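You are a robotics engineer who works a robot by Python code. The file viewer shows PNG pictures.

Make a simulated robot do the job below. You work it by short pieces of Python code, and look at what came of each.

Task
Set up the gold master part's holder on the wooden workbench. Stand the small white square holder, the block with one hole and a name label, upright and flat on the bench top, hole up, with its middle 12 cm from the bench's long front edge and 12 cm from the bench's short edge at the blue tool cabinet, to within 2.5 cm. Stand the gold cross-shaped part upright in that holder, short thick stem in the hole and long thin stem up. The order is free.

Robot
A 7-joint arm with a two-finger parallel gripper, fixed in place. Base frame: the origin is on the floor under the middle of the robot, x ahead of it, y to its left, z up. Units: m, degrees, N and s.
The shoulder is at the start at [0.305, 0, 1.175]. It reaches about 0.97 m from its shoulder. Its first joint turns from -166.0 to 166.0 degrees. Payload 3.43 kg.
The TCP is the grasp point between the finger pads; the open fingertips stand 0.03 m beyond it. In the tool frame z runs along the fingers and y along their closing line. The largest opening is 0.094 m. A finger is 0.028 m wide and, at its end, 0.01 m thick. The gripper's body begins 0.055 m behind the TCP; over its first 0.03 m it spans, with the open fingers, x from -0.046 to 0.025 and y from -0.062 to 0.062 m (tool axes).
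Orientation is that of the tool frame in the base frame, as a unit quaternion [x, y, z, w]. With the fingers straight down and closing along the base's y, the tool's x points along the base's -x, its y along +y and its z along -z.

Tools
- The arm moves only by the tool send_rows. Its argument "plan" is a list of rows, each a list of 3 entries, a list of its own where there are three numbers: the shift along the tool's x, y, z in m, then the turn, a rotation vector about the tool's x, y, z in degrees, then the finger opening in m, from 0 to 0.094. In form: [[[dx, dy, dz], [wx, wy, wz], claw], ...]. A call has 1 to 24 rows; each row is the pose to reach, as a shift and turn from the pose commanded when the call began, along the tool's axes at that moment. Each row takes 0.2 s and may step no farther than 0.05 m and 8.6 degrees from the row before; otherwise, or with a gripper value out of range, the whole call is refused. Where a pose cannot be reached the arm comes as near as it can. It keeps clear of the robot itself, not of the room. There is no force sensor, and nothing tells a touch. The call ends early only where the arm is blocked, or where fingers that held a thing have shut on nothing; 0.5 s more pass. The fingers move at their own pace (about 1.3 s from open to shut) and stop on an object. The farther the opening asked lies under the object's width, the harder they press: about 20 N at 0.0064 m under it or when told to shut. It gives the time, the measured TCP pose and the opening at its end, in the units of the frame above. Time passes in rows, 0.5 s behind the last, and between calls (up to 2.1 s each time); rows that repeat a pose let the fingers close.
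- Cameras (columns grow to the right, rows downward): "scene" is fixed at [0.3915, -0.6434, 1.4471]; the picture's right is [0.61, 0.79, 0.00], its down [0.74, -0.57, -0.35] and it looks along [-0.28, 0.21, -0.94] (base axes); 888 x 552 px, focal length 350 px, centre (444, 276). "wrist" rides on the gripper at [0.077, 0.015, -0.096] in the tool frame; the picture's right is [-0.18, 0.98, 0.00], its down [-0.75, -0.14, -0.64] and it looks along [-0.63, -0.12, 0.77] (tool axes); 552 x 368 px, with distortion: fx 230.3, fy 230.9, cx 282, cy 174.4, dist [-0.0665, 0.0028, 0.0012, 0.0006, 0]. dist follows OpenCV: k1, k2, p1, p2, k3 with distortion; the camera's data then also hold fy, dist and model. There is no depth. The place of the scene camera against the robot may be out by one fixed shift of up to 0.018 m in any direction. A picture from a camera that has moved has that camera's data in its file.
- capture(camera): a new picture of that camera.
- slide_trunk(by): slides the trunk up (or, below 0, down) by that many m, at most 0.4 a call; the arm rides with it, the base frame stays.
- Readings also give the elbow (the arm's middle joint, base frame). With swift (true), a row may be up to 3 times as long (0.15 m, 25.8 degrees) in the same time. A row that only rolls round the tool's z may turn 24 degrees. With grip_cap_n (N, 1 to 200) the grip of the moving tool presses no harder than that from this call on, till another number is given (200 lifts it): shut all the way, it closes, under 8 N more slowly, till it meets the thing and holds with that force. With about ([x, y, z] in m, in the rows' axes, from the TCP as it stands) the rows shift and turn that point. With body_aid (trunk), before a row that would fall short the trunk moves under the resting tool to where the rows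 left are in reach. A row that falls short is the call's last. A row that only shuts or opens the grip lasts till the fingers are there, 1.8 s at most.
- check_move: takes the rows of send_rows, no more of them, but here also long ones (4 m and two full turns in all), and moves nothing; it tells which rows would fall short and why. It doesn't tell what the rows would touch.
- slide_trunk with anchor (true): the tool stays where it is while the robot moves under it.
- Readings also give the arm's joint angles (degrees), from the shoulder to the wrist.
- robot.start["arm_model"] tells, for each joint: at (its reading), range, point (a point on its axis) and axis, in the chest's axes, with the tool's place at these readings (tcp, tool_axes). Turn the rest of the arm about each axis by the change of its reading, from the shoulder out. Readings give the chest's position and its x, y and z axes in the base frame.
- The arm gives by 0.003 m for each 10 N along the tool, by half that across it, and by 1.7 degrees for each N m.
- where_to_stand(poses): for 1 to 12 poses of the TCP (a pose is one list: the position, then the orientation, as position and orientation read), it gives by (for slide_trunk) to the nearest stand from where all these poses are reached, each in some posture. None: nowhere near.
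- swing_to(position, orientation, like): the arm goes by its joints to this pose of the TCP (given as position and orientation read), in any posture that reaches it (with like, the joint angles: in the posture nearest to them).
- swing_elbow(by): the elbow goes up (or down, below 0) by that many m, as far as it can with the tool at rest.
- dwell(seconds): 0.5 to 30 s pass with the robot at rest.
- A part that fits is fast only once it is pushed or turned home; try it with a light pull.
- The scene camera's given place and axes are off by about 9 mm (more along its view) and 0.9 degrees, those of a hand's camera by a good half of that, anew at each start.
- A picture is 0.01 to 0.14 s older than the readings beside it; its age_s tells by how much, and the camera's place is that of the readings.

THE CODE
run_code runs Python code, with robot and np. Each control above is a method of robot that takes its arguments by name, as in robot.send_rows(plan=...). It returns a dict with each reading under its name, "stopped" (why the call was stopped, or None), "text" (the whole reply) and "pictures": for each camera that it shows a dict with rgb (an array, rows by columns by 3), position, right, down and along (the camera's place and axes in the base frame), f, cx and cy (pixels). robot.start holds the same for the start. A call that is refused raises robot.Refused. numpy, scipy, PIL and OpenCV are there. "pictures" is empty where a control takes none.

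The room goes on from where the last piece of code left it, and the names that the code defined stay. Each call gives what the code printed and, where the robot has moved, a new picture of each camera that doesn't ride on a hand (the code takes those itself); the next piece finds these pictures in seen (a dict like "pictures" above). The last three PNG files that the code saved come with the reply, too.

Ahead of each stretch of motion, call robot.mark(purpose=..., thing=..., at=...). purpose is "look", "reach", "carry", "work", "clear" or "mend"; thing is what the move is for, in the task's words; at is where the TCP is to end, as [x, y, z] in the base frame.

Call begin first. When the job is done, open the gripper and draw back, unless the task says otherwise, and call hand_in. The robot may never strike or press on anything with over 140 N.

Request:
begin()

```text
The code runs in /workdir/runs/start0.
time: 0.0
position: [0.1041, -0.5706, 1.1503]
orientation: [0.001, 1.0, 0.001, 0.0]
opening: 0.0941
joint angles: [70.0, 108.2, 85.9, 80.4, 72.6, 96.8, 27.9]
elbow: [0.3992, -0.3729, 1.3051]
trunk travel left (down, up): [-0.29, 0.2]
chest position: [0.3069, -0.0012, 1.1744]
chest axes: [[1.0, -0.0002, -0.001], [0.0002, 1.0, 0.001], [0.001, -0.001, 1.0]]
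at 0 s; pictures: scene
```

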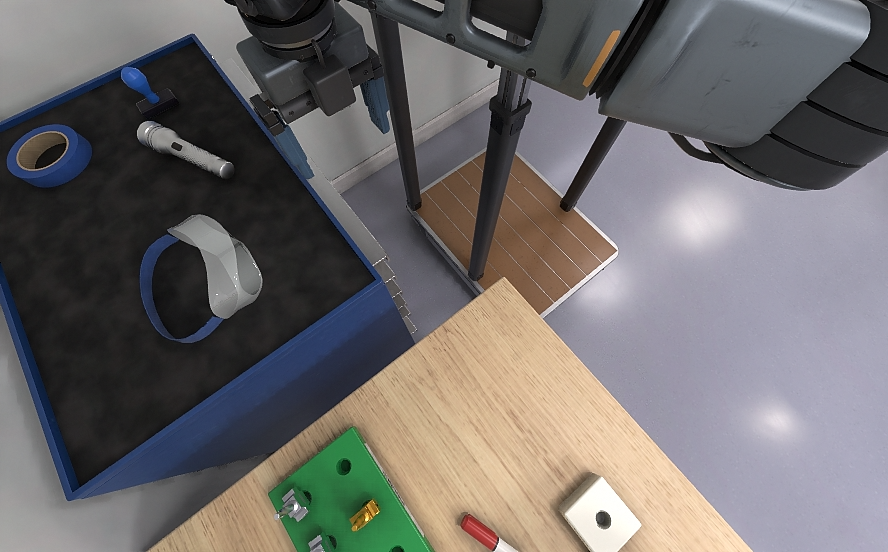

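```python
import pprint
from PIL import Image
s=robot.start
pprint.pprint({k:v for k,v in s.items() if k!='pictures'})
for k,p in s['pictures'].items(): print(k,{a:b for a,b in p.items() if a!='rgb'})
w=robot.capture(camera='wrist')
print(w['text'])
p=w['pictures']['wrist']; print({a:b for a,b in p.items() if a!='rgb'})
Image.fromarray(p['rgb']).resize((1104,736),Image.LANCZOS).save('w.png')
sc=s['pictures']['scene']
Image.fromarray(sc['rgb']).resize((1776,1104),Image.LANCZOS).save('s.png')
Image.fromarray(sc['rgb'][400:552,240:680]).resize((1760,608),Image.LANCZOS).save('s2.png')
```

```text
{'arm_model': {'at': [70.04, 108.24, 85.91, 80.43, 72.57, 96.81, 27.85],
               'axis': [[0.001, -0.001, -1.0],
                        [-0.9399, -0.3414, -0.0006],
                        [0.324, -0.8924, 0.3142],
                        [0.0405, -0.3187, -0.947],
                        [-0.8782, -0.4634, 0.1184],
                        [0.4668, -0.8844, 0.0013],
                        [0.0008, -0.0011, -1.0]],
               'point': [[-0.0013, 0.0013, 0.1012],
                         [-0.0012, 0.0012, 0.0012],
                         [0.038, -0.1067, 0.0391],
                         [0.0924, -0.3707, 0.1303],
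                         [0.0106, -0.456, 0.1555],
                         [-0.2027, -0.5685, 0.1843],
                         [-0.2026, -0.5686, 0.1143]],
               'range': [[-164.0, 164.0],
                         [-84.0, 124.0],
                         [-147.0, 147.0],
                         [2.0, 147.0],
                         [-164.0, 164.0],
                         [-115.0, 115.0],
                         [-172.0, 172.0]],
               'slides': [False, False, False, False, False, False, False],
               'tcp': [-0.2025, -0.5688, -0.0207],
               'tool_axes': [[-1.0, 0.0004, -0.0008],
                             [0.0004, 1.0, -0.0011],
                             [0.0008, -0.0011, -1.0]]},
 'chest axes': [[1.0, -0.0002, -0.001],
                [0.0002, 1.0, 0.001],
                [0.001, -0.001, 1.0]],
 'chest position': [0.3069, -0.0012, 1.1744],
 'elbow': [0.3992, -0.3729, 1.3051],
 'joint angles': [70.0, 108.2, 85.9, 80.4, 72.6, 96.8, 27.9],
 'opening': 0.0941,
 'orientation': [0.001, 1.0, 0.001, 0.0],
 'position': [0.1041, -0.5706, 1.1503],
 'stopped': None,
 'text': 'time: 0.0\n'
         'position: [0.1041, -0.5706, 1.1503]\n'
         'orientation: [0.001, 1.0, 0.001, 0.0]\n'
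         'opening: 0.0941\n'
         'joint angles: [70.0, 108.2, 85.9, 80.4, 72.6, 96.8, 27.9]\n'
         'elbow: [0.3992, -0.3729, 1.3051]\n'
         'trunk travel left (down, up): [-0.29, 0.2]\n'
         'chest position: [0.3069, -0.0012, 1.1744]\n'
         'chest axes: [[1.0, -0.0002, -0.001], [0.0002, 1.0, 0.001], [0.001, '
         '-0.001, 1.0]]',
 'time': 0.0,
 'trunk travel left (down, up)': [-0.29, 0.2]}
scene {'position': array([ 0.3915, -0.6434,  1.4471]), 'right': array([0.6113, 0.7914, 0.    ]), 'down': array([ 0.7414, -0.5727, -0.3496]), 'along': array([-0.2767,  0.2137, -0.9369]), 'f': 350.5, 'cx': 444.0, 'cy': 276.0, 'age_s': 0.083}
wrist {'position': array([ 0.0278, -0.5573,  1.2458]), 'right': array([1.843e-01, 9.829e-01, 1.000e-04]), 'down': array([ 0.7545, -0.1415,  0.6409]), 'along': array([ 0.6298, -0.1181, -0.7677]), 'f': 230.3, 'cx': 282.0, 'cy': 174.4, 'fy': 230.9, 'dist': array([-0.0665,  0.0028,  0.0012,  0.0006,  0.    ]), 'model': 'radial', 'age_s': 0.028}
taken
{'position': array([ 0.0278, -0.5573,  1.2458]), 'right': array([1.843e-01, 9.829e-01, 1.000e-04]), 'down': array([ 0.7545, -0.1415,  0.6409]), 'along': array([ 0.6298, -0.1181, -0.7677]), 'f': 230.3, 'cx': 282.0, 'cy': 174.4, 'fy': 230.9, 'dist': array([-0.0665,  0.0028,  0.0012,  0.0006,  0.    ]), 'model': 'radial', 'age_s': 0.028}
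at 0 s; pictures: w.png, s.png, s2.png
```

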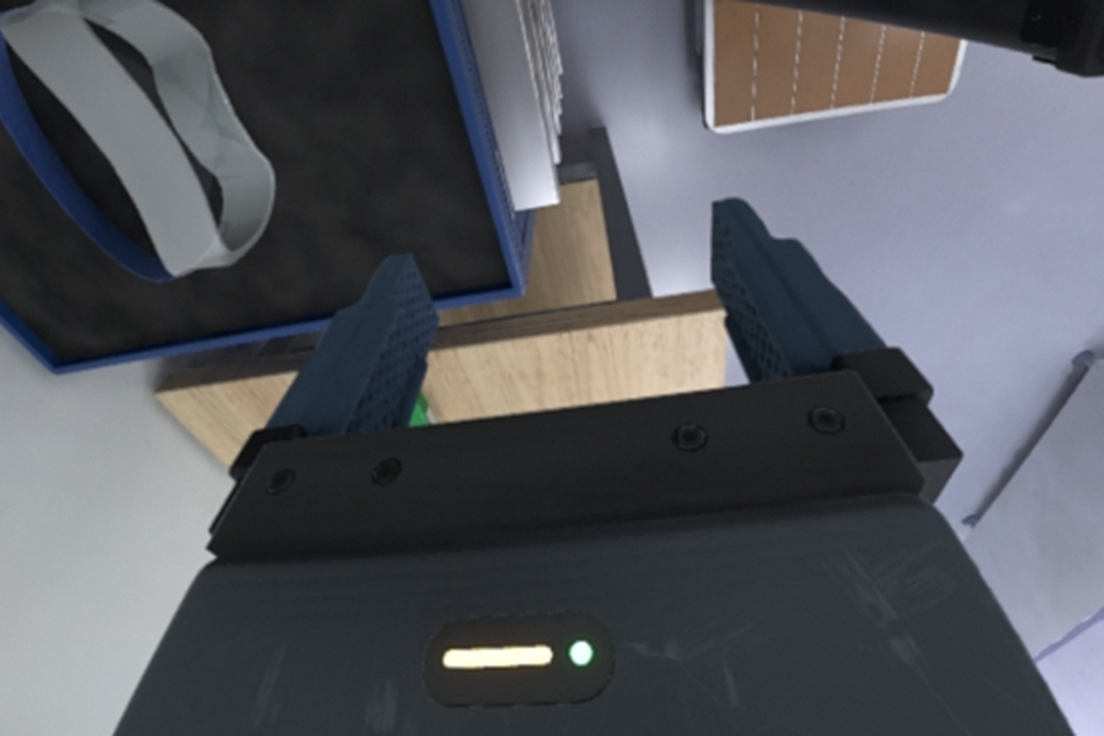

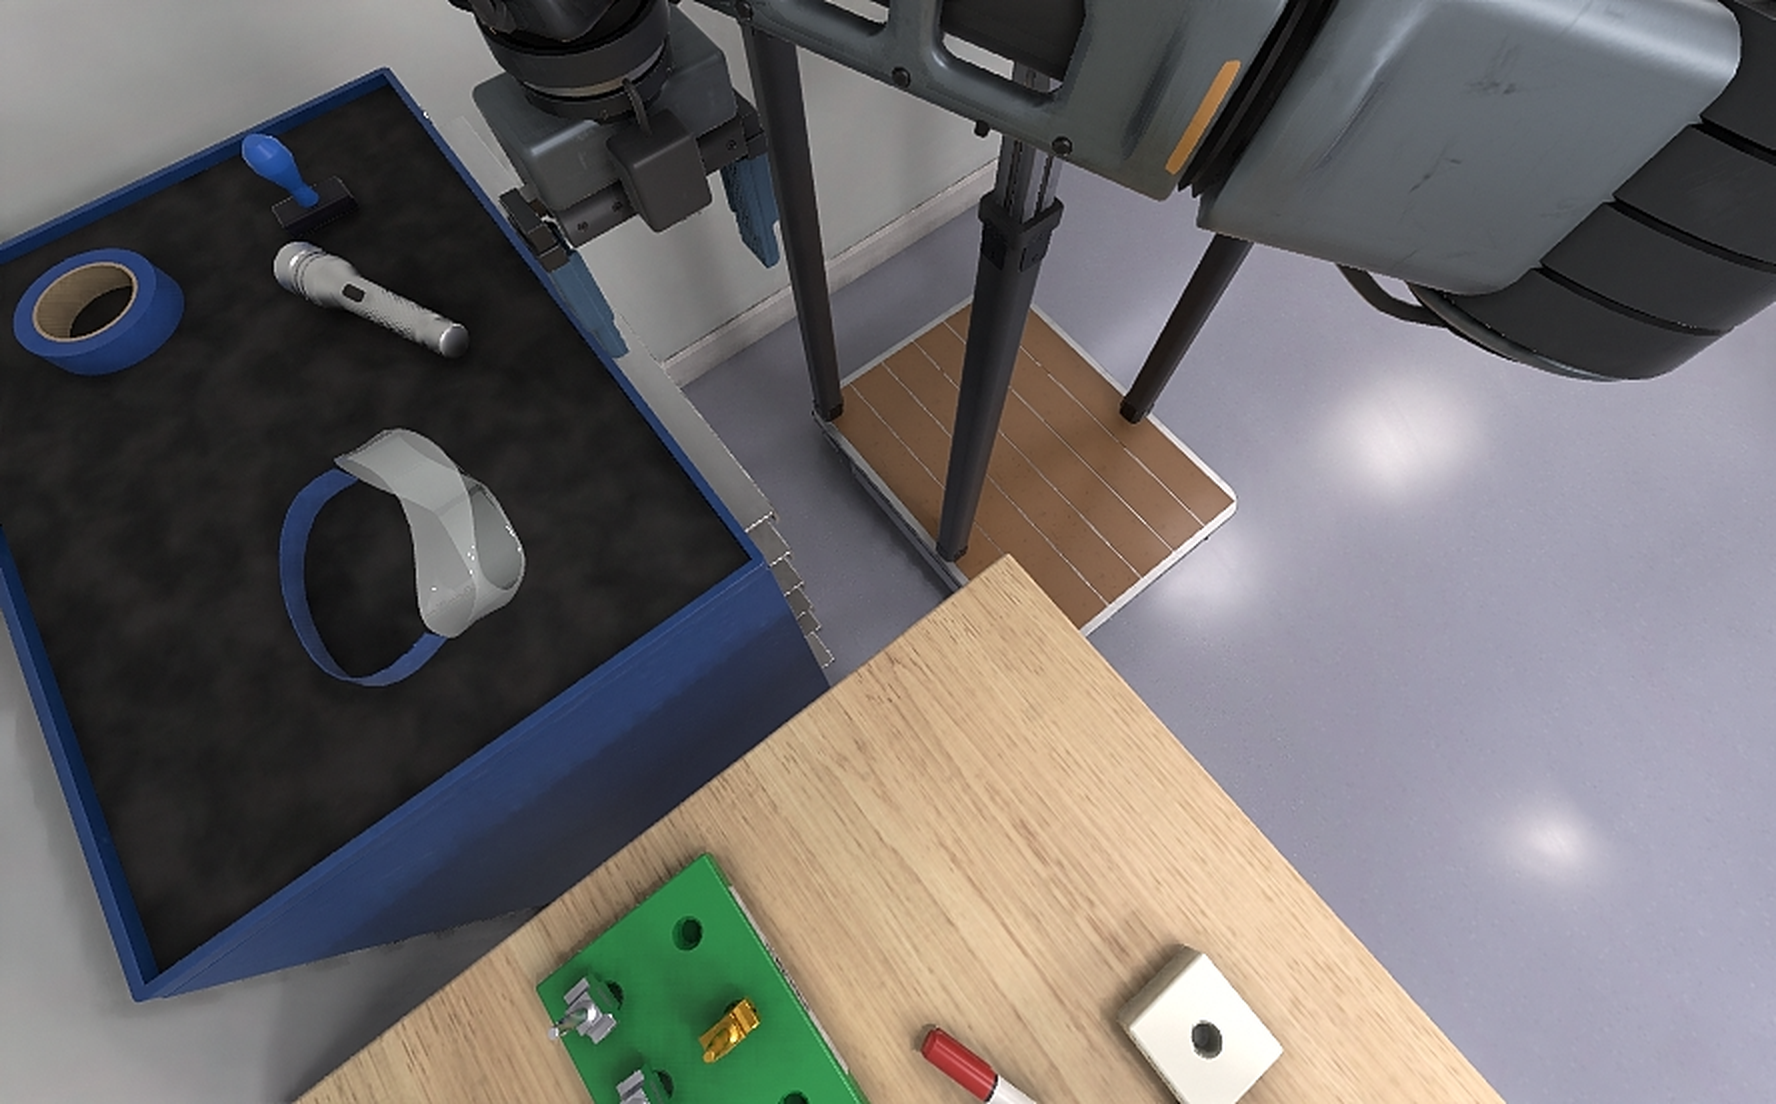

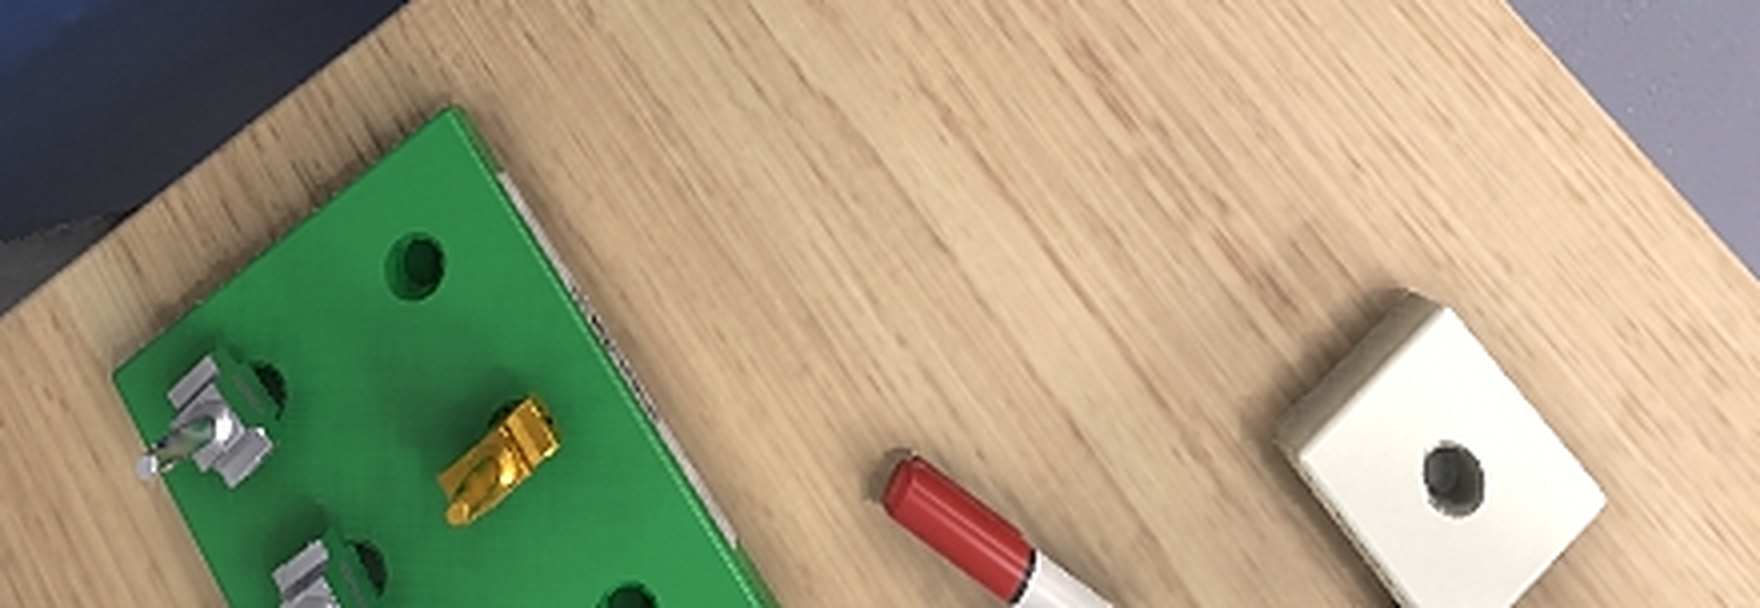

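```python
import cv2
from scipy.spatial.transform import Rotation as R, Slerp
def ray(p,u,v):
    if 'dist' in p:
        K=np.array([[p['f'],0,p['cx']],[0,p['fy'],p['cy']],[0,0,1.]])
        x,y=cv2.undistortPointsIter(np.array([[[u,v]]],float),K,np.array(p['dist']),None,None,(3,100,1e-9))[0,0]
    else: x,y=(u-p['cx'])/p['f'],(v-p['cy'])/p['f']
    d=p['right']*x+p['down']*y+p['along']
    return np.array(p['position']),d/np.linalg.norm(d)
def onz(p,u,v,z):
    o,d=ray(p,u,v); return o+d*(z-o[2])/d[2]
def proj(p,X):
    X=np.atleast_2d(X)-p['position']
    c=np.stack([X@p['right'],X@p['down'],X@p['along']],1)
    K=np.array([[p['f'],0,p['cx']],[0,p.get('fy',p['f']),p['cy']],[0,0,1.]])
    return cv2.projectPoints(c,np.zeros(3),np.zeros(3),K,np.array(p.get('dist',np.zeros(5)),float))[0][:,0]
def tri(rs):
    A=np.zeros((3,3));b=np.zeros(3)
    for o,d in rs:
        M=np.eye(3)-np.outer(d,d);A+=M;b+=M@o
    X=np.linalg.solve(A,b)
    return X,[np.linalg.norm(np.cross(X-o,d)) for o,d in rs]
def crop(p,u0,v0,u1,v1,k,name,pts=None,grid=10):
    im=cv2.resize(p['rgb'][v0:v1,u0:u1],None,fx=k,fy=k,interpolation=cv2.INTER_CUBIC).copy()
    for u in range((u0//grid+1)*grid,u1,grid):
        x=int((u-u0+.5)*k); cv2.line(im,(x,0),(x,8),(255,0,0),1); cv2.putText(im,str(u),(x-12,20),0,.35,(255,0,0),1)
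    for v in range((v0//grid+1)*grid,v1,grid):
        y=int((v-v0+.5)*k); cv2.line(im,(0,y),(8,y),(255,0,0),1); cv2.putText(im,str(v),(10,y+4),0,.35,(255,0,0),1)
    if pts is not None:
        for u,v in pts: cv2.circle(im,(int((u-u0+.5)*k),int((v-v0+.5)*k)),2,(255,0,255),-1)
    Image.fromarray(im).save(name)
np.set_printoptions(precision=4,suppress=True)
w0=p; S0=sc
print(tri([ray(sc,503,277),ray(w0,362,154.5)]))
for z in (.8,.85,.9,.95):
    print(z,'scene',onz(sc,503,277,z),onz(sc,147,551,z),onz(sc,752,551,z),'wrist',onz(w0,79,196,z),onz(w0,355,155.5,z),onz(w0,362,190,z))
crop(w0,300,120,400,200,10,'a.png')
crop(sc,330,480,410,552,12,'b.png')
crop(sc,550,462,650,552,10,'c.png')
```

```text
(array([ 0.2918, -0.4507,  0.9031]), [np.float64(0.007114629730283705), np.float64(0.007114629730283521)])
0.8 scene [ 0.273  -0.4052  0.8   ] [ 0.2777 -1.1276  0.8   ] [ 0.8414 -0.3977  0.8   ] wrist [ 0.3638 -1.2225  0.8   ] [ 0.3681 -0.4447  0.8   ] [ 0.4868 -0.4241  0.8   ]
0.85 scene [ 0.2822 -0.4236  0.85  ] [ 0.2865 -1.0902  0.85  ] [ 0.8067 -0.4167  0.85  ] wrist [ 0.3262 -1.1479  0.85  ] [ 0.3299 -0.4573  0.85  ] [ 0.4353 -0.4391  0.85  ]
0.9 scene [ 0.2914 -0.442   0.9   ] [ 0.2953 -1.0528  0.9   ] [ 0.7719 -0.4357  0.9   ] wrist [ 0.2885 -1.0733  0.9   ] [ 0.2917 -0.47    0.9   ] [ 0.3838 -0.454   0.9   ]
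0.95 scene [ 0.3005 -0.4604  0.95  ] [ 0.3041 -1.0153  0.95  ] [ 0.7371 -0.4547  0.95  ] wrist [ 0.2508 -0.9987  0.95  ] [ 0.2536 -0.4826  0.95  ] [ 0.3324 -0.4689  0.95  ]
at 0 s; pictures: a.png, b.png, c.png
```

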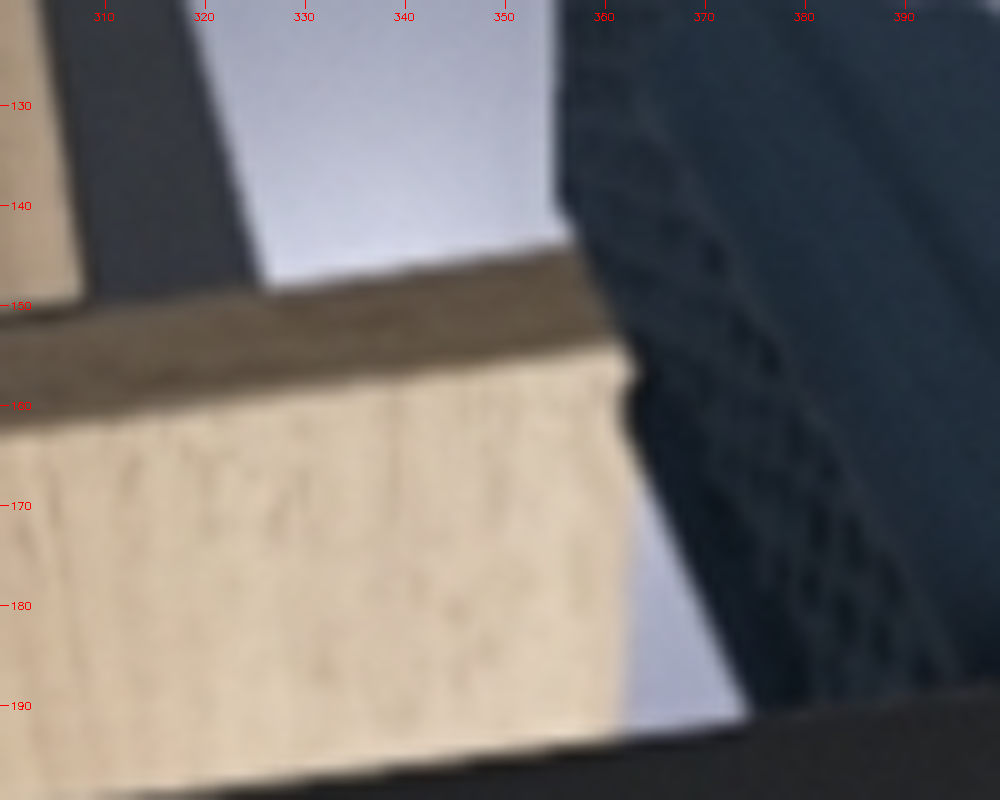

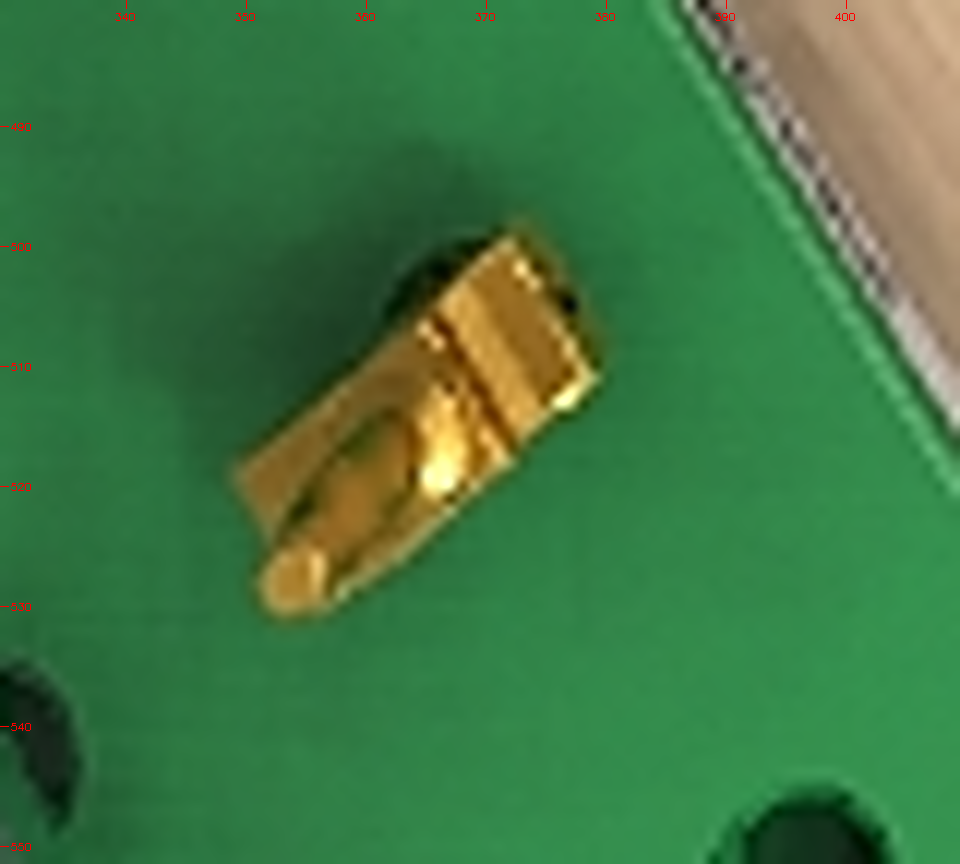

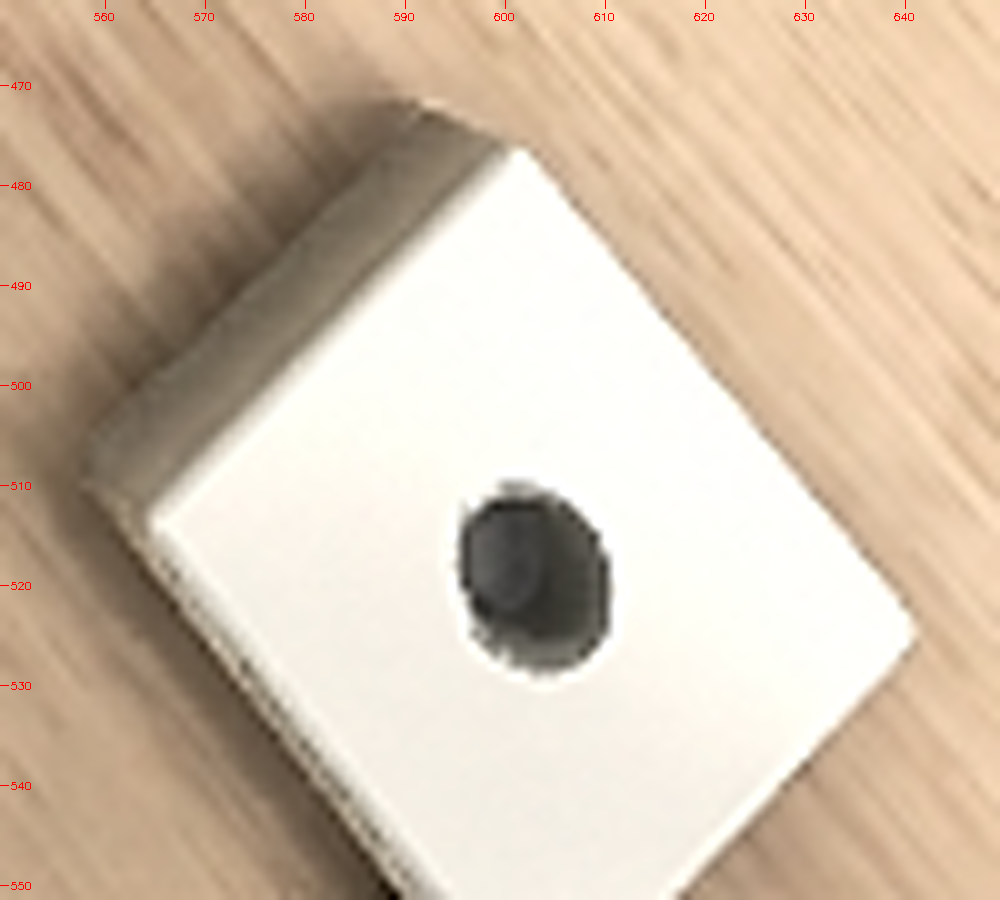

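```python
for z in (.925,.93,.935,.94):
    c=[onz(sc,*q,z) for q in [(601.5,475.5),(564,513.5),(641.5,524.5),(603,519.3)]]
    print(z,np.array(c),np.linalg.norm(c[0]-c[1]),np.linalg.norm(c[0]-c[2]))
print('base',onz(sc,590.5,471,.9),onz(sc,557,508,.9))
for z in (.92,.93):
  print('rack holes',z,[onz(sc,*q,z) for q in [(344,466),(369.5,506.5),(304,497),(397,552)]], 'corners',onz(sc,354,426,z),onz(sc,268,494,z),onz(sc,431,551,z))
for z in (.95,.96,.97,.98,.99,1.0,1.01): print(z,onz(sc,354,528,z),onz(sc,363.5,515,z))
print('cab',tri([ray(sc,382,280),ray(w0,262,146)]),tri([ray(sc,68,500),ray(w0,27,186)]))
```

```text
0.925 [[ 0.5845 -0.5315  0.925 ]
 [ 0.585  -0.6004  0.925 ]
 [ 0.653  -0.5316  0.925 ]
 [ 0.6196 -0.5659  0.925 ]] 0.06889266057308711 0.06845526668182839
0.93 [[ 0.5827 -0.5326  0.93  ]
 [ 0.5831 -0.6008  0.93  ]
 [ 0.6505 -0.5327  0.93  ]
 [ 0.6174 -0.5666  0.93  ]] 0.06823289558004857 0.06779969048299835
0.935 [[ 0.5808 -0.5337  0.935 ]
 [ 0.5813 -0.6013  0.935 ]
 [ 0.648  -0.5338  0.935 ]
 [ 0.6152 -0.5674  0.935 ]] 0.06757313058701002 0.0671441142841683
0.94 [[ 0.579  -0.5348  0.94  ]
 [ 0.5794 -0.6017  0.94  ]
 [ 0.6455 -0.5349  0.94  ]
 [ 0.613  -0.5681  0.94  ]] 0.06691336559397147 0.06648853808533826
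base [ 0.5807 -0.5342  0.9   ] [ 0.584  -0.6014  0.9   ]
rack holes 0.92 [array([ 0.3685, -0.7943,  0.92  ]), array([ 0.4281, -0.793 ,  0.92  ]), array([ 0.3672, -0.8545,  0.92  ]), array([ 0.4894, -0.7927,  0.92  ])] corners [ 0.335  -0.7572  0.92  ] [ 0.3355 -0.8899  0.92  ] [ 0.5144 -0.7587  0.92  ]
rack holes 0.93 [array([ 0.3689, -0.7915,  0.93  ]), array([ 0.4274, -0.7902,  0.93  ]), array([ 0.3676, -0.8505,  0.93  ]), array([ 0.4875, -0.7899,  0.93  ])] corners [ 0.3361 -0.7551  0.93  ] [ 0.3366 -0.8853  0.93  ] [ 0.512  -0.7565  0.93  ]
0.95 [ 0.4331 -0.8113  0.95  ] [ 0.4289 -0.7951  0.95  ]
0.96 [ 0.4322 -0.8079  0.96  ] [ 0.4282 -0.792   0.96  ]
0.97 [ 0.4314 -0.8045  0.97  ] [ 0.4274 -0.789   0.97  ]
0.98 [ 0.4306 -0.8011  0.98  ] [ 0.4267 -0.7859  0.98  ]
0.99 [ 0.4297 -0.7978  0.99  ] [ 0.4259 -0.7829  0.99  ]
1.0 [ 0.4289 -0.7944  1.    ] [ 0.4251 -0.7798  1.    ]
1.01 [ 0.4281 -0.791   1.01  ] [ 0.4244 -0.7768  1.01  ]
cab (array([ 0.199 , -0.6137,  0.9693]), [np.float64(0.004579082362639118), np.float64(0.004579082362639012)]) (array([ 0.1987, -1.0629,  0.9643]), [np.float64(0.0025575995155870035), np.float64(0.002557599515587199)])
at 0 s; pictures: none, as the robot has not moved
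```

```python
RD=R.from_quat([0,1,0,0])
def yaw(a): return R.from_euler('z',a,degrees=True)*RD
cmdP=np.array(s['position']); cmdR=R.from_quat(s['orientation']); cmdG=0.094
last=s
def mkrows(poses):
    return [[list(map(float,cmdR.inv().apply(P-cmdP))),list(map(float,(cmdR.inv()*Q).as_rotvec(degrees=True))),float(g)] for P,Q,g in poses]
def path(pts,Q=None,g=None,v=0.035,n=None,rad=0.03,rspan=(0,1),gspan=(0,1)):
    # polyline with rounded corners, eased speed
    P=[cmdP]+[np.array(x,float) for x in pts]; D=[P[0]]
    for i in range(1,len(P)-1):
        a,b,c=P[i-1],P[i],P[i+1]; la,lc=np.linalg.norm(a-b),np.linalg.norm(c-b)
        r=min(rad,la*.5,lc*.5); A=b+(a-b)/la*r; C=b+(c-b)/lc*r
        D+=[(1-t)**2*A+2*t*(1-t)*b+t*t*C for t in np.linspace(0,1,12)]
    D=np.array(D+[P[-1]]); L=np.r_[0,np.cumsum(np.linalg.norm(np.diff(D,axis=0),axis=1))]
    Q=cmdR if Q is None else Q; g=cmdG if g is None else g
    ang=(cmdR.inv()*Q).magnitude()*180/np.pi
    if n is None: n=int(min(24,max(2,np.ceil(1.5*L[-1]/v),np.ceil(1.5*ang/8/(rspan[1]-rspan[0])))))
    sl=Slerp([0,1],R.concatenate([cmdR,Q])); out=[]
    for i in range(1,n+1):
        t=i/n; e=t*t*(3-2*t)
        f=lambda sp: float(np.clip((e-sp[0])/(sp[1]-sp[0]),0,1))
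        out.append((np.array([np.interp(e*L[-1],L,D[:,k]) for k in range(3)]),sl(f(rspan)),cmdG+(g-cmdG)*f(gspan)))
    return out
def go(poses,**kw):
    global cmdP,cmdR,cmdG,last
    r=robot.send_rows(plan=mkrows(poses),**kw); last=r
    print(r['text'])
    cmdP,cmdR,cmdG=poses[-1]
    if r['stopped']:
        print('STOPPED',r['stopped']); cmdP=np.array(r['position']); cmdR=R.from_quat(r['orientation'])
    print('err',np.array(r['position'])-poses[-1][0],(R.from_quat(r['orientation'])*poses[-1][1].inv()).as_rotvec(degrees=True))
    return r
def wrist(name='w.png'):
    p=robot.capture(camera='wrist')['pictures']['wrist']
    Image.fromarray(p['rgb']).resize((1656,1104),Image.LANCZOS).save(name); return p
print(robot.check_move(plan=mkrows([(np.array(P),Q,.094) for P,Q in [([.35,-.571,1.08],RD),([.6,-.572,1.02],RD),([.616,-.572,.937],RD),([.411,-.572,.96],RD),([.411,-.572,.937],RD),([.411,-.6,1.06],RD),([.428,-.795,1.06],yaw(-90)),([.428,-.795,.98],yaw(-90)),([.428,-.795,1.06],yaw(-90)),([.411,-.572,1.0],yaw(-90))]]))['text'])
robot.mark(purpose='reach',thing='white square holder',at=[0.616,-0.572,0.938])
go(path([[.35,-.571,1.08]],RD,v=.045))
w1=wrist()
```

```text
would fall short: row 7, 8, 9, 10 (row 7: the arm is stretched; short by 0.044 m and 20.0 degrees; another posture of the arm reaches the last pose; with body_aid the robot looks for a place from which the rows are in reach)
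time: 2.9
position: [0.3481, -0.5704, 1.0822]
orientation: [0.001, 1.0, 0.001, 0.0]
opening: 0.0941
joint angles: [41.8, 102.3, 86.5, 92.7, 77.5, 92.9, 44.8]
elbow: [0.5732, -0.2895, 1.2629]
joints allow a turn about the tool's z of: [120.0, -200.0]
trunk travel left (down, up): [-0.29, 0.2]
chest position: [0.3072, -0.001, 1.1743]
chest axes: [[1.0, 0.0001, -0.0013], [-0.0001, 1.0, 0.0009], [0.0013, -0.0009, 1.0]]
err [-0.0019  0.0006  0.0022] [ 0.1146  0.     -0.1146]
at 3 s; pictures: scene, w.png
```

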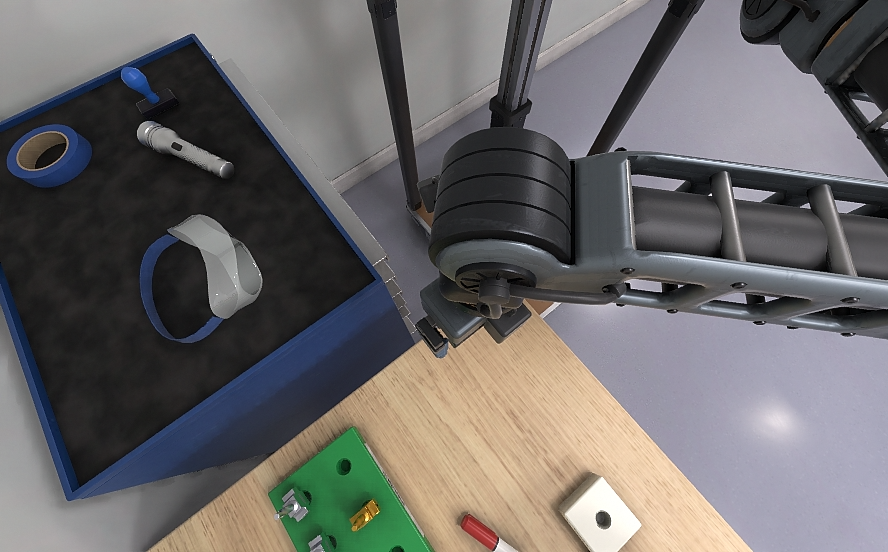

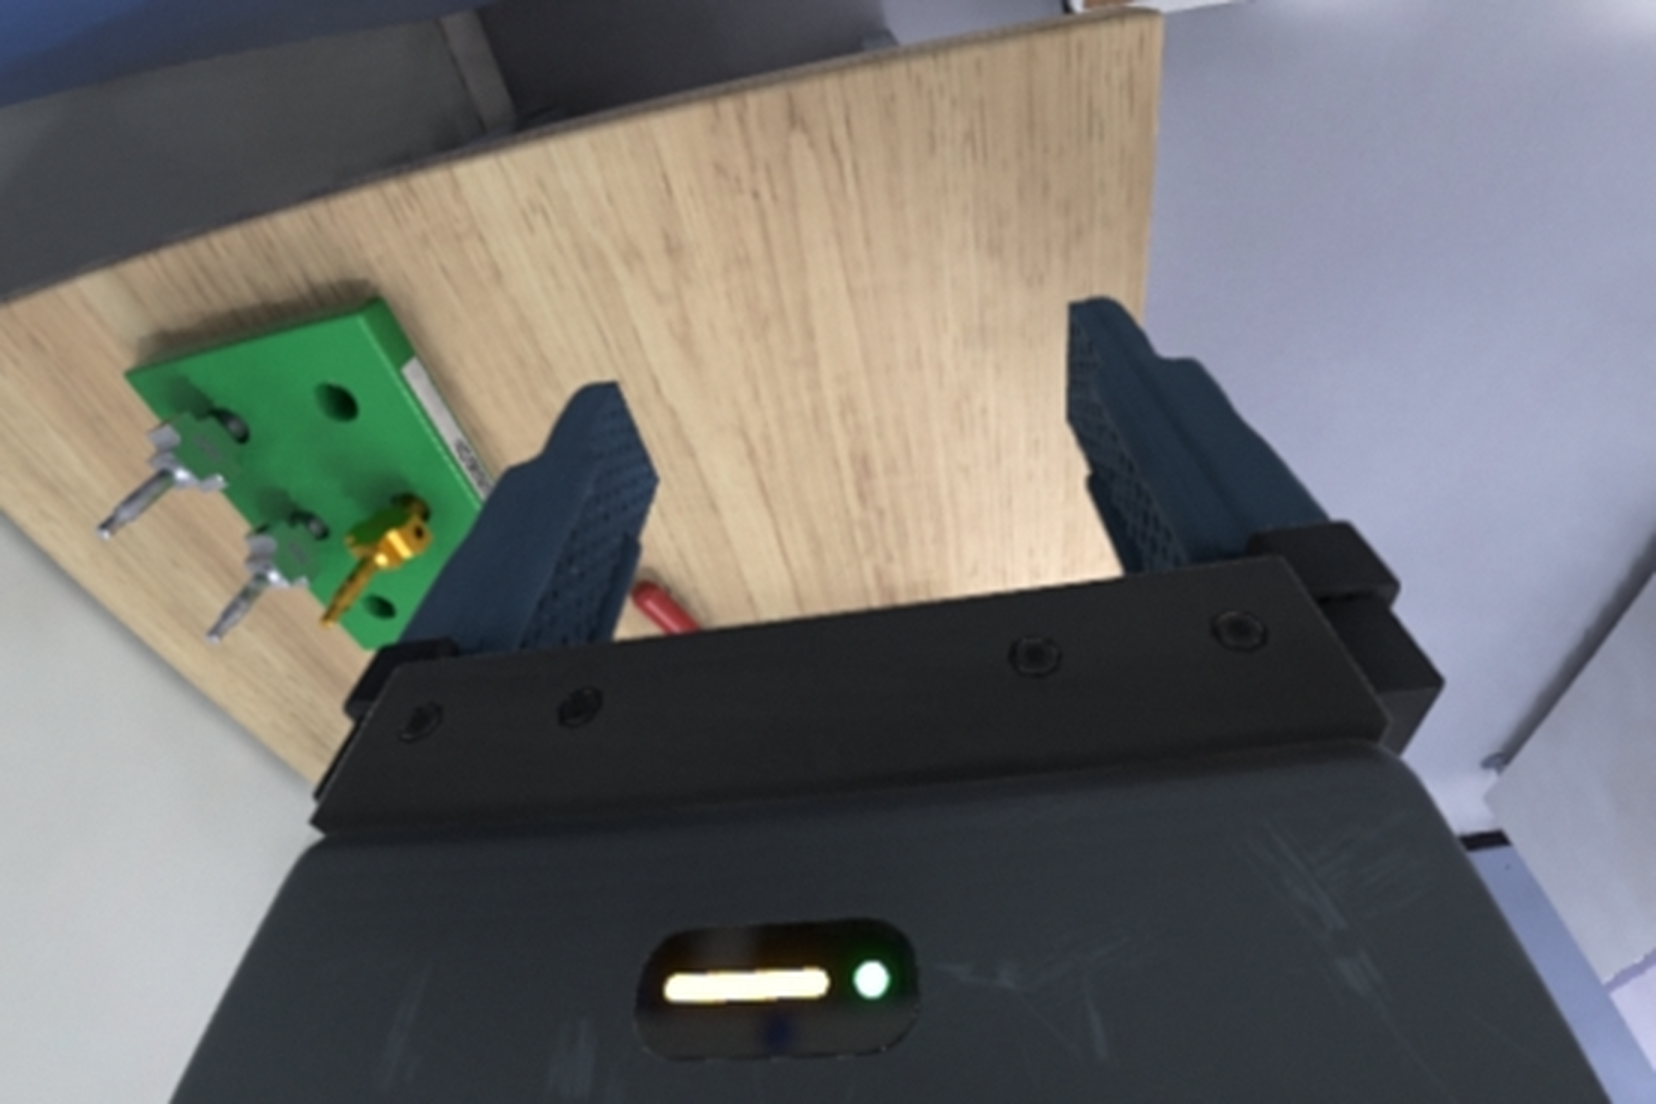

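```python
crop(w1,90,150,160,220,14,'a.png')
crop(w1,340,0,410,50,14,'b.png')
for q in [(1162,14),(800,66),(500,148),(200,238),(10,300),(1143,310),(1153,170)]: print(q,onz(w1,(q[0]-1)/3,(q[1]-1)/3,.9))
print('corner',tri([ray(w1,387,4.3),ray(w0,364,153.7)]))
print('tip',tri([ray(w1,108.5,207),ray(sc,354,528)]))
print('hole',tri([ray(w1,112,133.5),ray(sc,344,466)]))
print('rackc',tri([ray(w1,120.5,103),ray(sc,354,426)]),tri([ray(w1,41,125),ray(sc,268,494)]))
def tilt(a,y=-90): return R.from_euler('z',y+90,degrees=True)*R.from_euler('x',-a,degrees=True)*yaw(-90)
print(tilt(30).as_matrix().T)
for a in (20,25,30,35):
    print(a,robot.check_move(plan=mkrows([(np.array(P),Q,.094) for P,Q in [([.6,-.572,1.02],RD),([.616,-.572,.937],RD),([.411,-.572,.96],RD),([.411,-.572,.937],RD),([.411,-.58,1.03],RD),([.428,-.75,1.05],tilt(a)),([.428,-.79,.98],tilt(a)),([.428,-.79,1.05],tilt(a)),([.411,-.565,1.05],tilt(a)),([.411,-.565,.98],tilt(a))]]))['text'])
```

```text
(1162, 14) [ 0.2985 -0.4547  0.9   ]
(800, 66) [ 0.2931 -0.5776  0.9   ]
(500, 148) [ 0.2958 -0.6922  0.9   ]
(200, 238) [ 0.2964 -0.8335  0.9   ]
(10, 300) [ 0.2946 -0.9502  0.9   ]
(1143, 310) [ 0.4051 -0.4551  0.9   ]
(1153, 170) [ 0.3491 -0.4549  0.9   ]
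corner (array([ 0.2997, -0.4501,  0.888 ]), [np.float64(0.0001463514190201381), np.float64(0.00014635141902009715)])
tip (array([ 0.4277, -0.7956,  0.9995]), [np.float64(0.0016645048664931843), np.float64(0.001664504866493219)])
hole (array([ 0.3677, -0.7923,  0.93  ]), [np.float64(0.0014503074252298555), np.float64(0.001450307425229854)])
rackc (array([ 0.3346, -0.756 ,  0.9305]), [np.float64(0.0018593937092173587), np.float64(0.0018593937092172953)]) (array([ 0.3357, -0.8874,  0.926 ]), [np.float64(0.0005789842160524057), np.float64(0.0005789842160524452)])
[[-0.     0.866 -0.5  ]
 [ 1.     0.    -0.   ]
 [ 0.    -0.5   -0.866]]
20 every row is in reach
25 every row is in reach
30 every row is in reach
35 every row is in reach
at 3 s; pictures: scene, a.png, b.png
```

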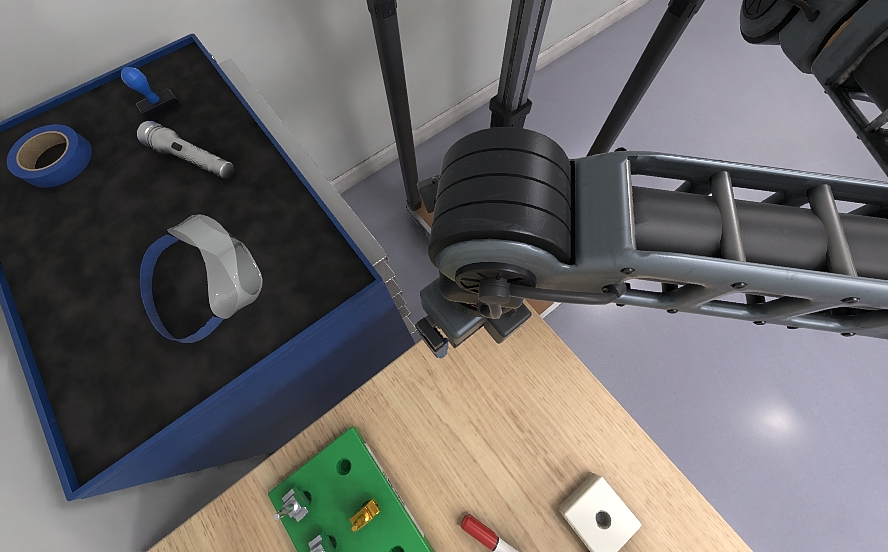

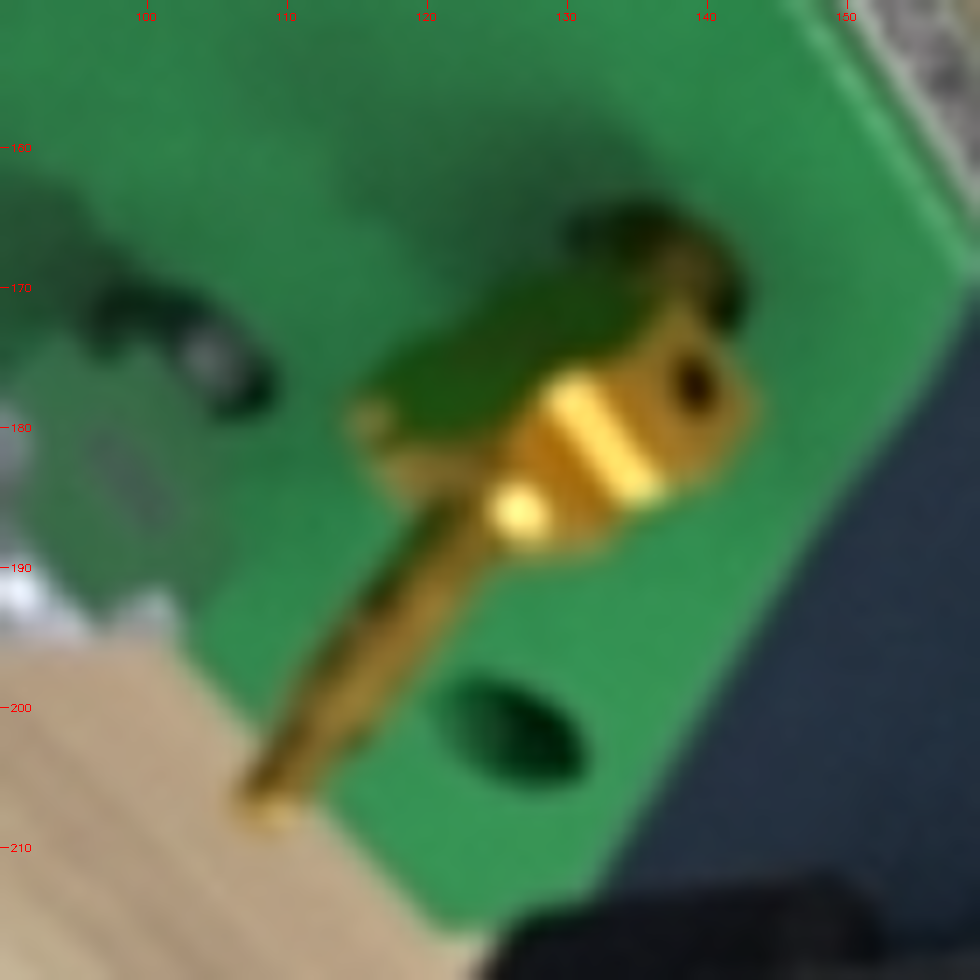

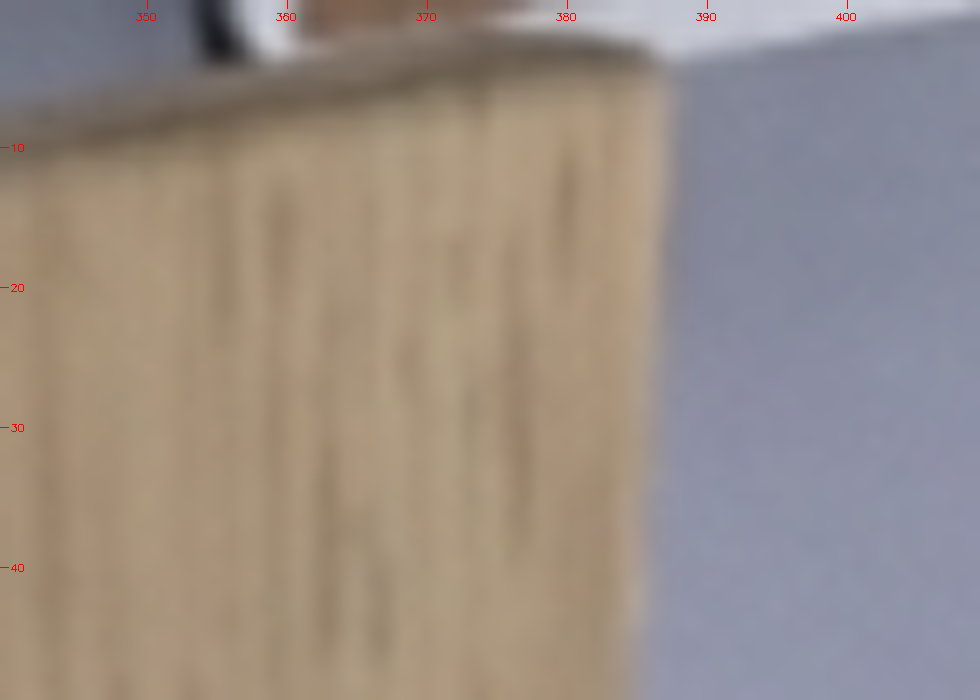

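```python
cmdP=np.array(last['position'])  # re-base my bookkeeping on the measured pose
go(path([[.50,-.572,1.07],[.60,-.572,1.015]],RD,v=.045,rad=.06))
w2=wrist()
```

```text
time: 5.2
position: [0.6007, -0.5705, 1.0141]
orientation: [0.001, 1.0, 0.001, -0.001]
opening: 0.0941
joint angles: [26.6, 95.8, 90.9, 77.2, 84.1, 90.5, 76.3]
elbow: [0.6471, -0.216, 1.2144]
joints allow a turn about the tool's z of: [90.0, -250.0]
trunk travel left (down, up): [-0.29, 0.2]
chest position: [0.3065, -0.0019, 1.1732]
chest axes: [[1.0, 0.0001, -0.0015], [-0.0001, 1.0, 0.0008], [0.0015, -0.0008, 1.0]]
err [ 0.0007  0.0015 -0.0009] [ 0.1146  0.1146 -0.1146]
at 5 s; pictures: scene, w.png
```

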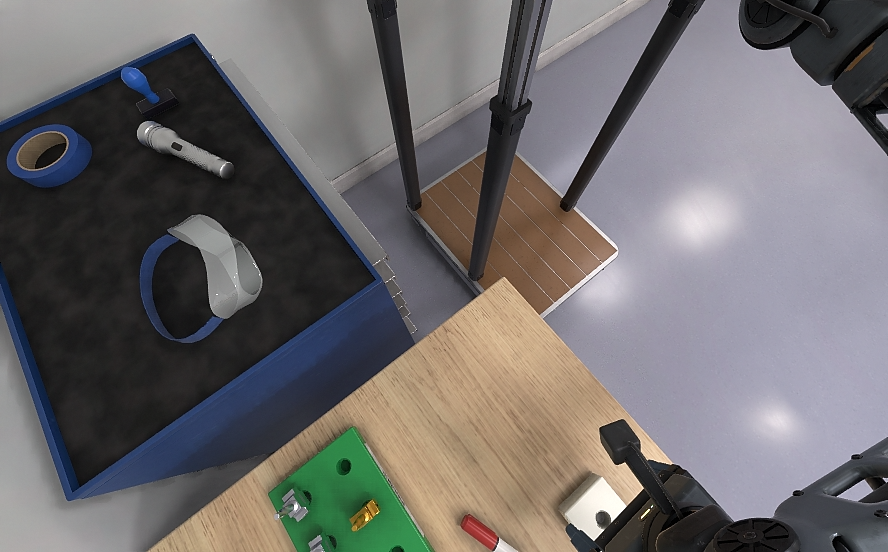

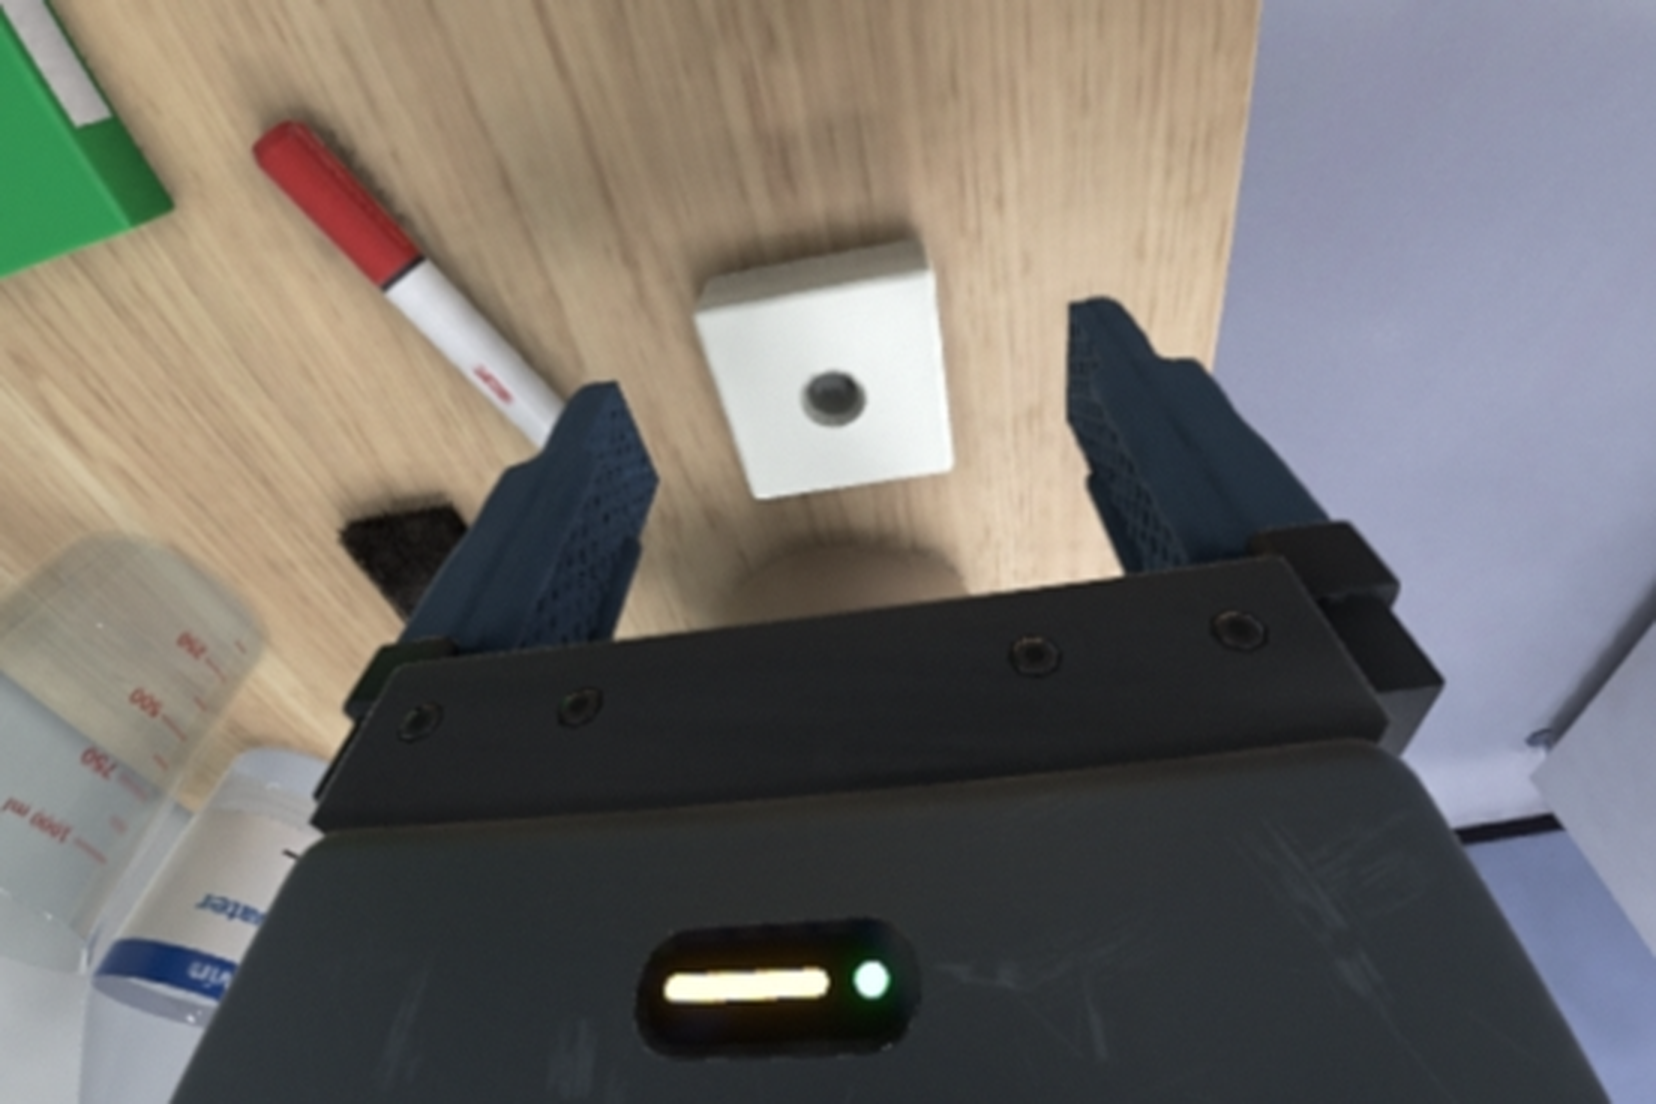

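```python
crop(w2,222,70,332,180,10,'a.png')
crop(w2,200,150,360,230,8,'b.png')
f3=lambda u,v:((u-1)/3,(v-1)/3)
for z in (.89,.895,.9):
    print(z,'round',[onz(w2,*f3(*q),z) for q in [(730,600),(840,538),(965,585)]],'edge',onz(w2,*f3(1260,10),z),onz(w2,*f3(1216,360),z),'rack',onz(w2,*f3(174,208),z),'base',onz(w2,*f3(707,278),z),onz(w2,*f3(918,238),z))
for z in (.92,.925,.93):
    c=np.array([onz(w2,*f3(*q),z) for q in [(694,315),(933,267),(954,470),(755,500),(834,398)]]);print(z,c,np.linalg.norm(c[:4]-np.roll(c[:4],1,0),axis=1),'rack',onz(w2,*f3(130,227),z))
print(tri([ray(w2,*f3(834,398)),ray(sc,603,519.3)]))
print('pen',tri([ray(w2,*f3(275,137)),ray(w1,*f3(641,590))]))
```

```text
0.89 round [array([ 0.7356, -0.6515,  0.89  ]), array([ 0.7085, -0.5954,  0.89  ]), array([ 0.746 , -0.5461,  0.89  ])] edge [ 0.5479 -0.4505  0.89  ] [ 0.6524 -0.4501  0.89  ] rack [ 0.5329 -0.7774  0.89  ] base [ 0.5927 -0.6162  0.89  ] [ 0.593  -0.5482  0.89  ]
0.895 round [array([ 0.7307, -0.6494,  0.895 ]), array([ 0.7043, -0.5945,  0.895 ]), array([ 0.7409, -0.5463,  0.895 ])] edge [ 0.5473 -0.453   0.895 ] [ 0.6494 -0.4526  0.895 ] rack [ 0.5327 -0.7724  0.895 ] base [ 0.5911 -0.6149  0.895 ] [ 0.5914 -0.5485  0.895 ]
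0.9 round [array([ 0.7259, -0.6472,  0.9   ]), array([ 0.7001, -0.5937,  0.9   ]), array([ 0.7358, -0.5466,  0.9   ])] edge [ 0.5468 -0.4554  0.9   ] [ 0.6465 -0.455   0.9   ] rack [ 0.5325 -0.7673  0.9   ] base [ 0.5895 -0.6135  0.9   ] [ 0.5898 -0.5487  0.9   ]
0.92 [[ 0.5928 -0.6151  0.92  ]
 [ 0.5919 -0.5465  0.92  ]
 [ 0.6608 -0.5471  0.92  ]
 [ 0.6606 -0.6157  0.92  ]
 [ 0.6268 -0.5811  0.92  ]] [0.0679 0.0686 0.0689 0.0687] rack [ 0.5324 -0.7647  0.92  ]
0.925 [[ 0.5909 -0.6136  0.925 ]
 [ 0.5901 -0.5468  0.925 ]
 [ 0.6572 -0.5474  0.925 ]
 [ 0.657  -0.6142  0.925 ]
 [ 0.624  -0.5805  0.925 ]] [0.0661 0.0668 0.0671 0.0668] rack [ 0.5321 -0.7593  0.925 ]
0.93 [[ 0.5891 -0.6121  0.93  ]
 [ 0.5883 -0.5471  0.93  ]
 [ 0.6535 -0.5476  0.93  ]
 [ 0.6533 -0.6127  0.93  ]
 [ 0.6213 -0.5799  0.93  ]] [0.0643 0.065  0.0653 0.065 ] rack [ 0.5319 -0.7538  0.93  ]
(array([ 0.5962, -0.5739,  0.977 ]), [np.float64(0.0006571057116017245), np.float64(0.0006571057116016825)])
pen (array([ 0.5239, -0.724 ,  0.8986]), [np.float64(0.0007914121715011412), np.float64(0.0007914121715010962)])
at 5 s; pictures: a.png, b.png
```

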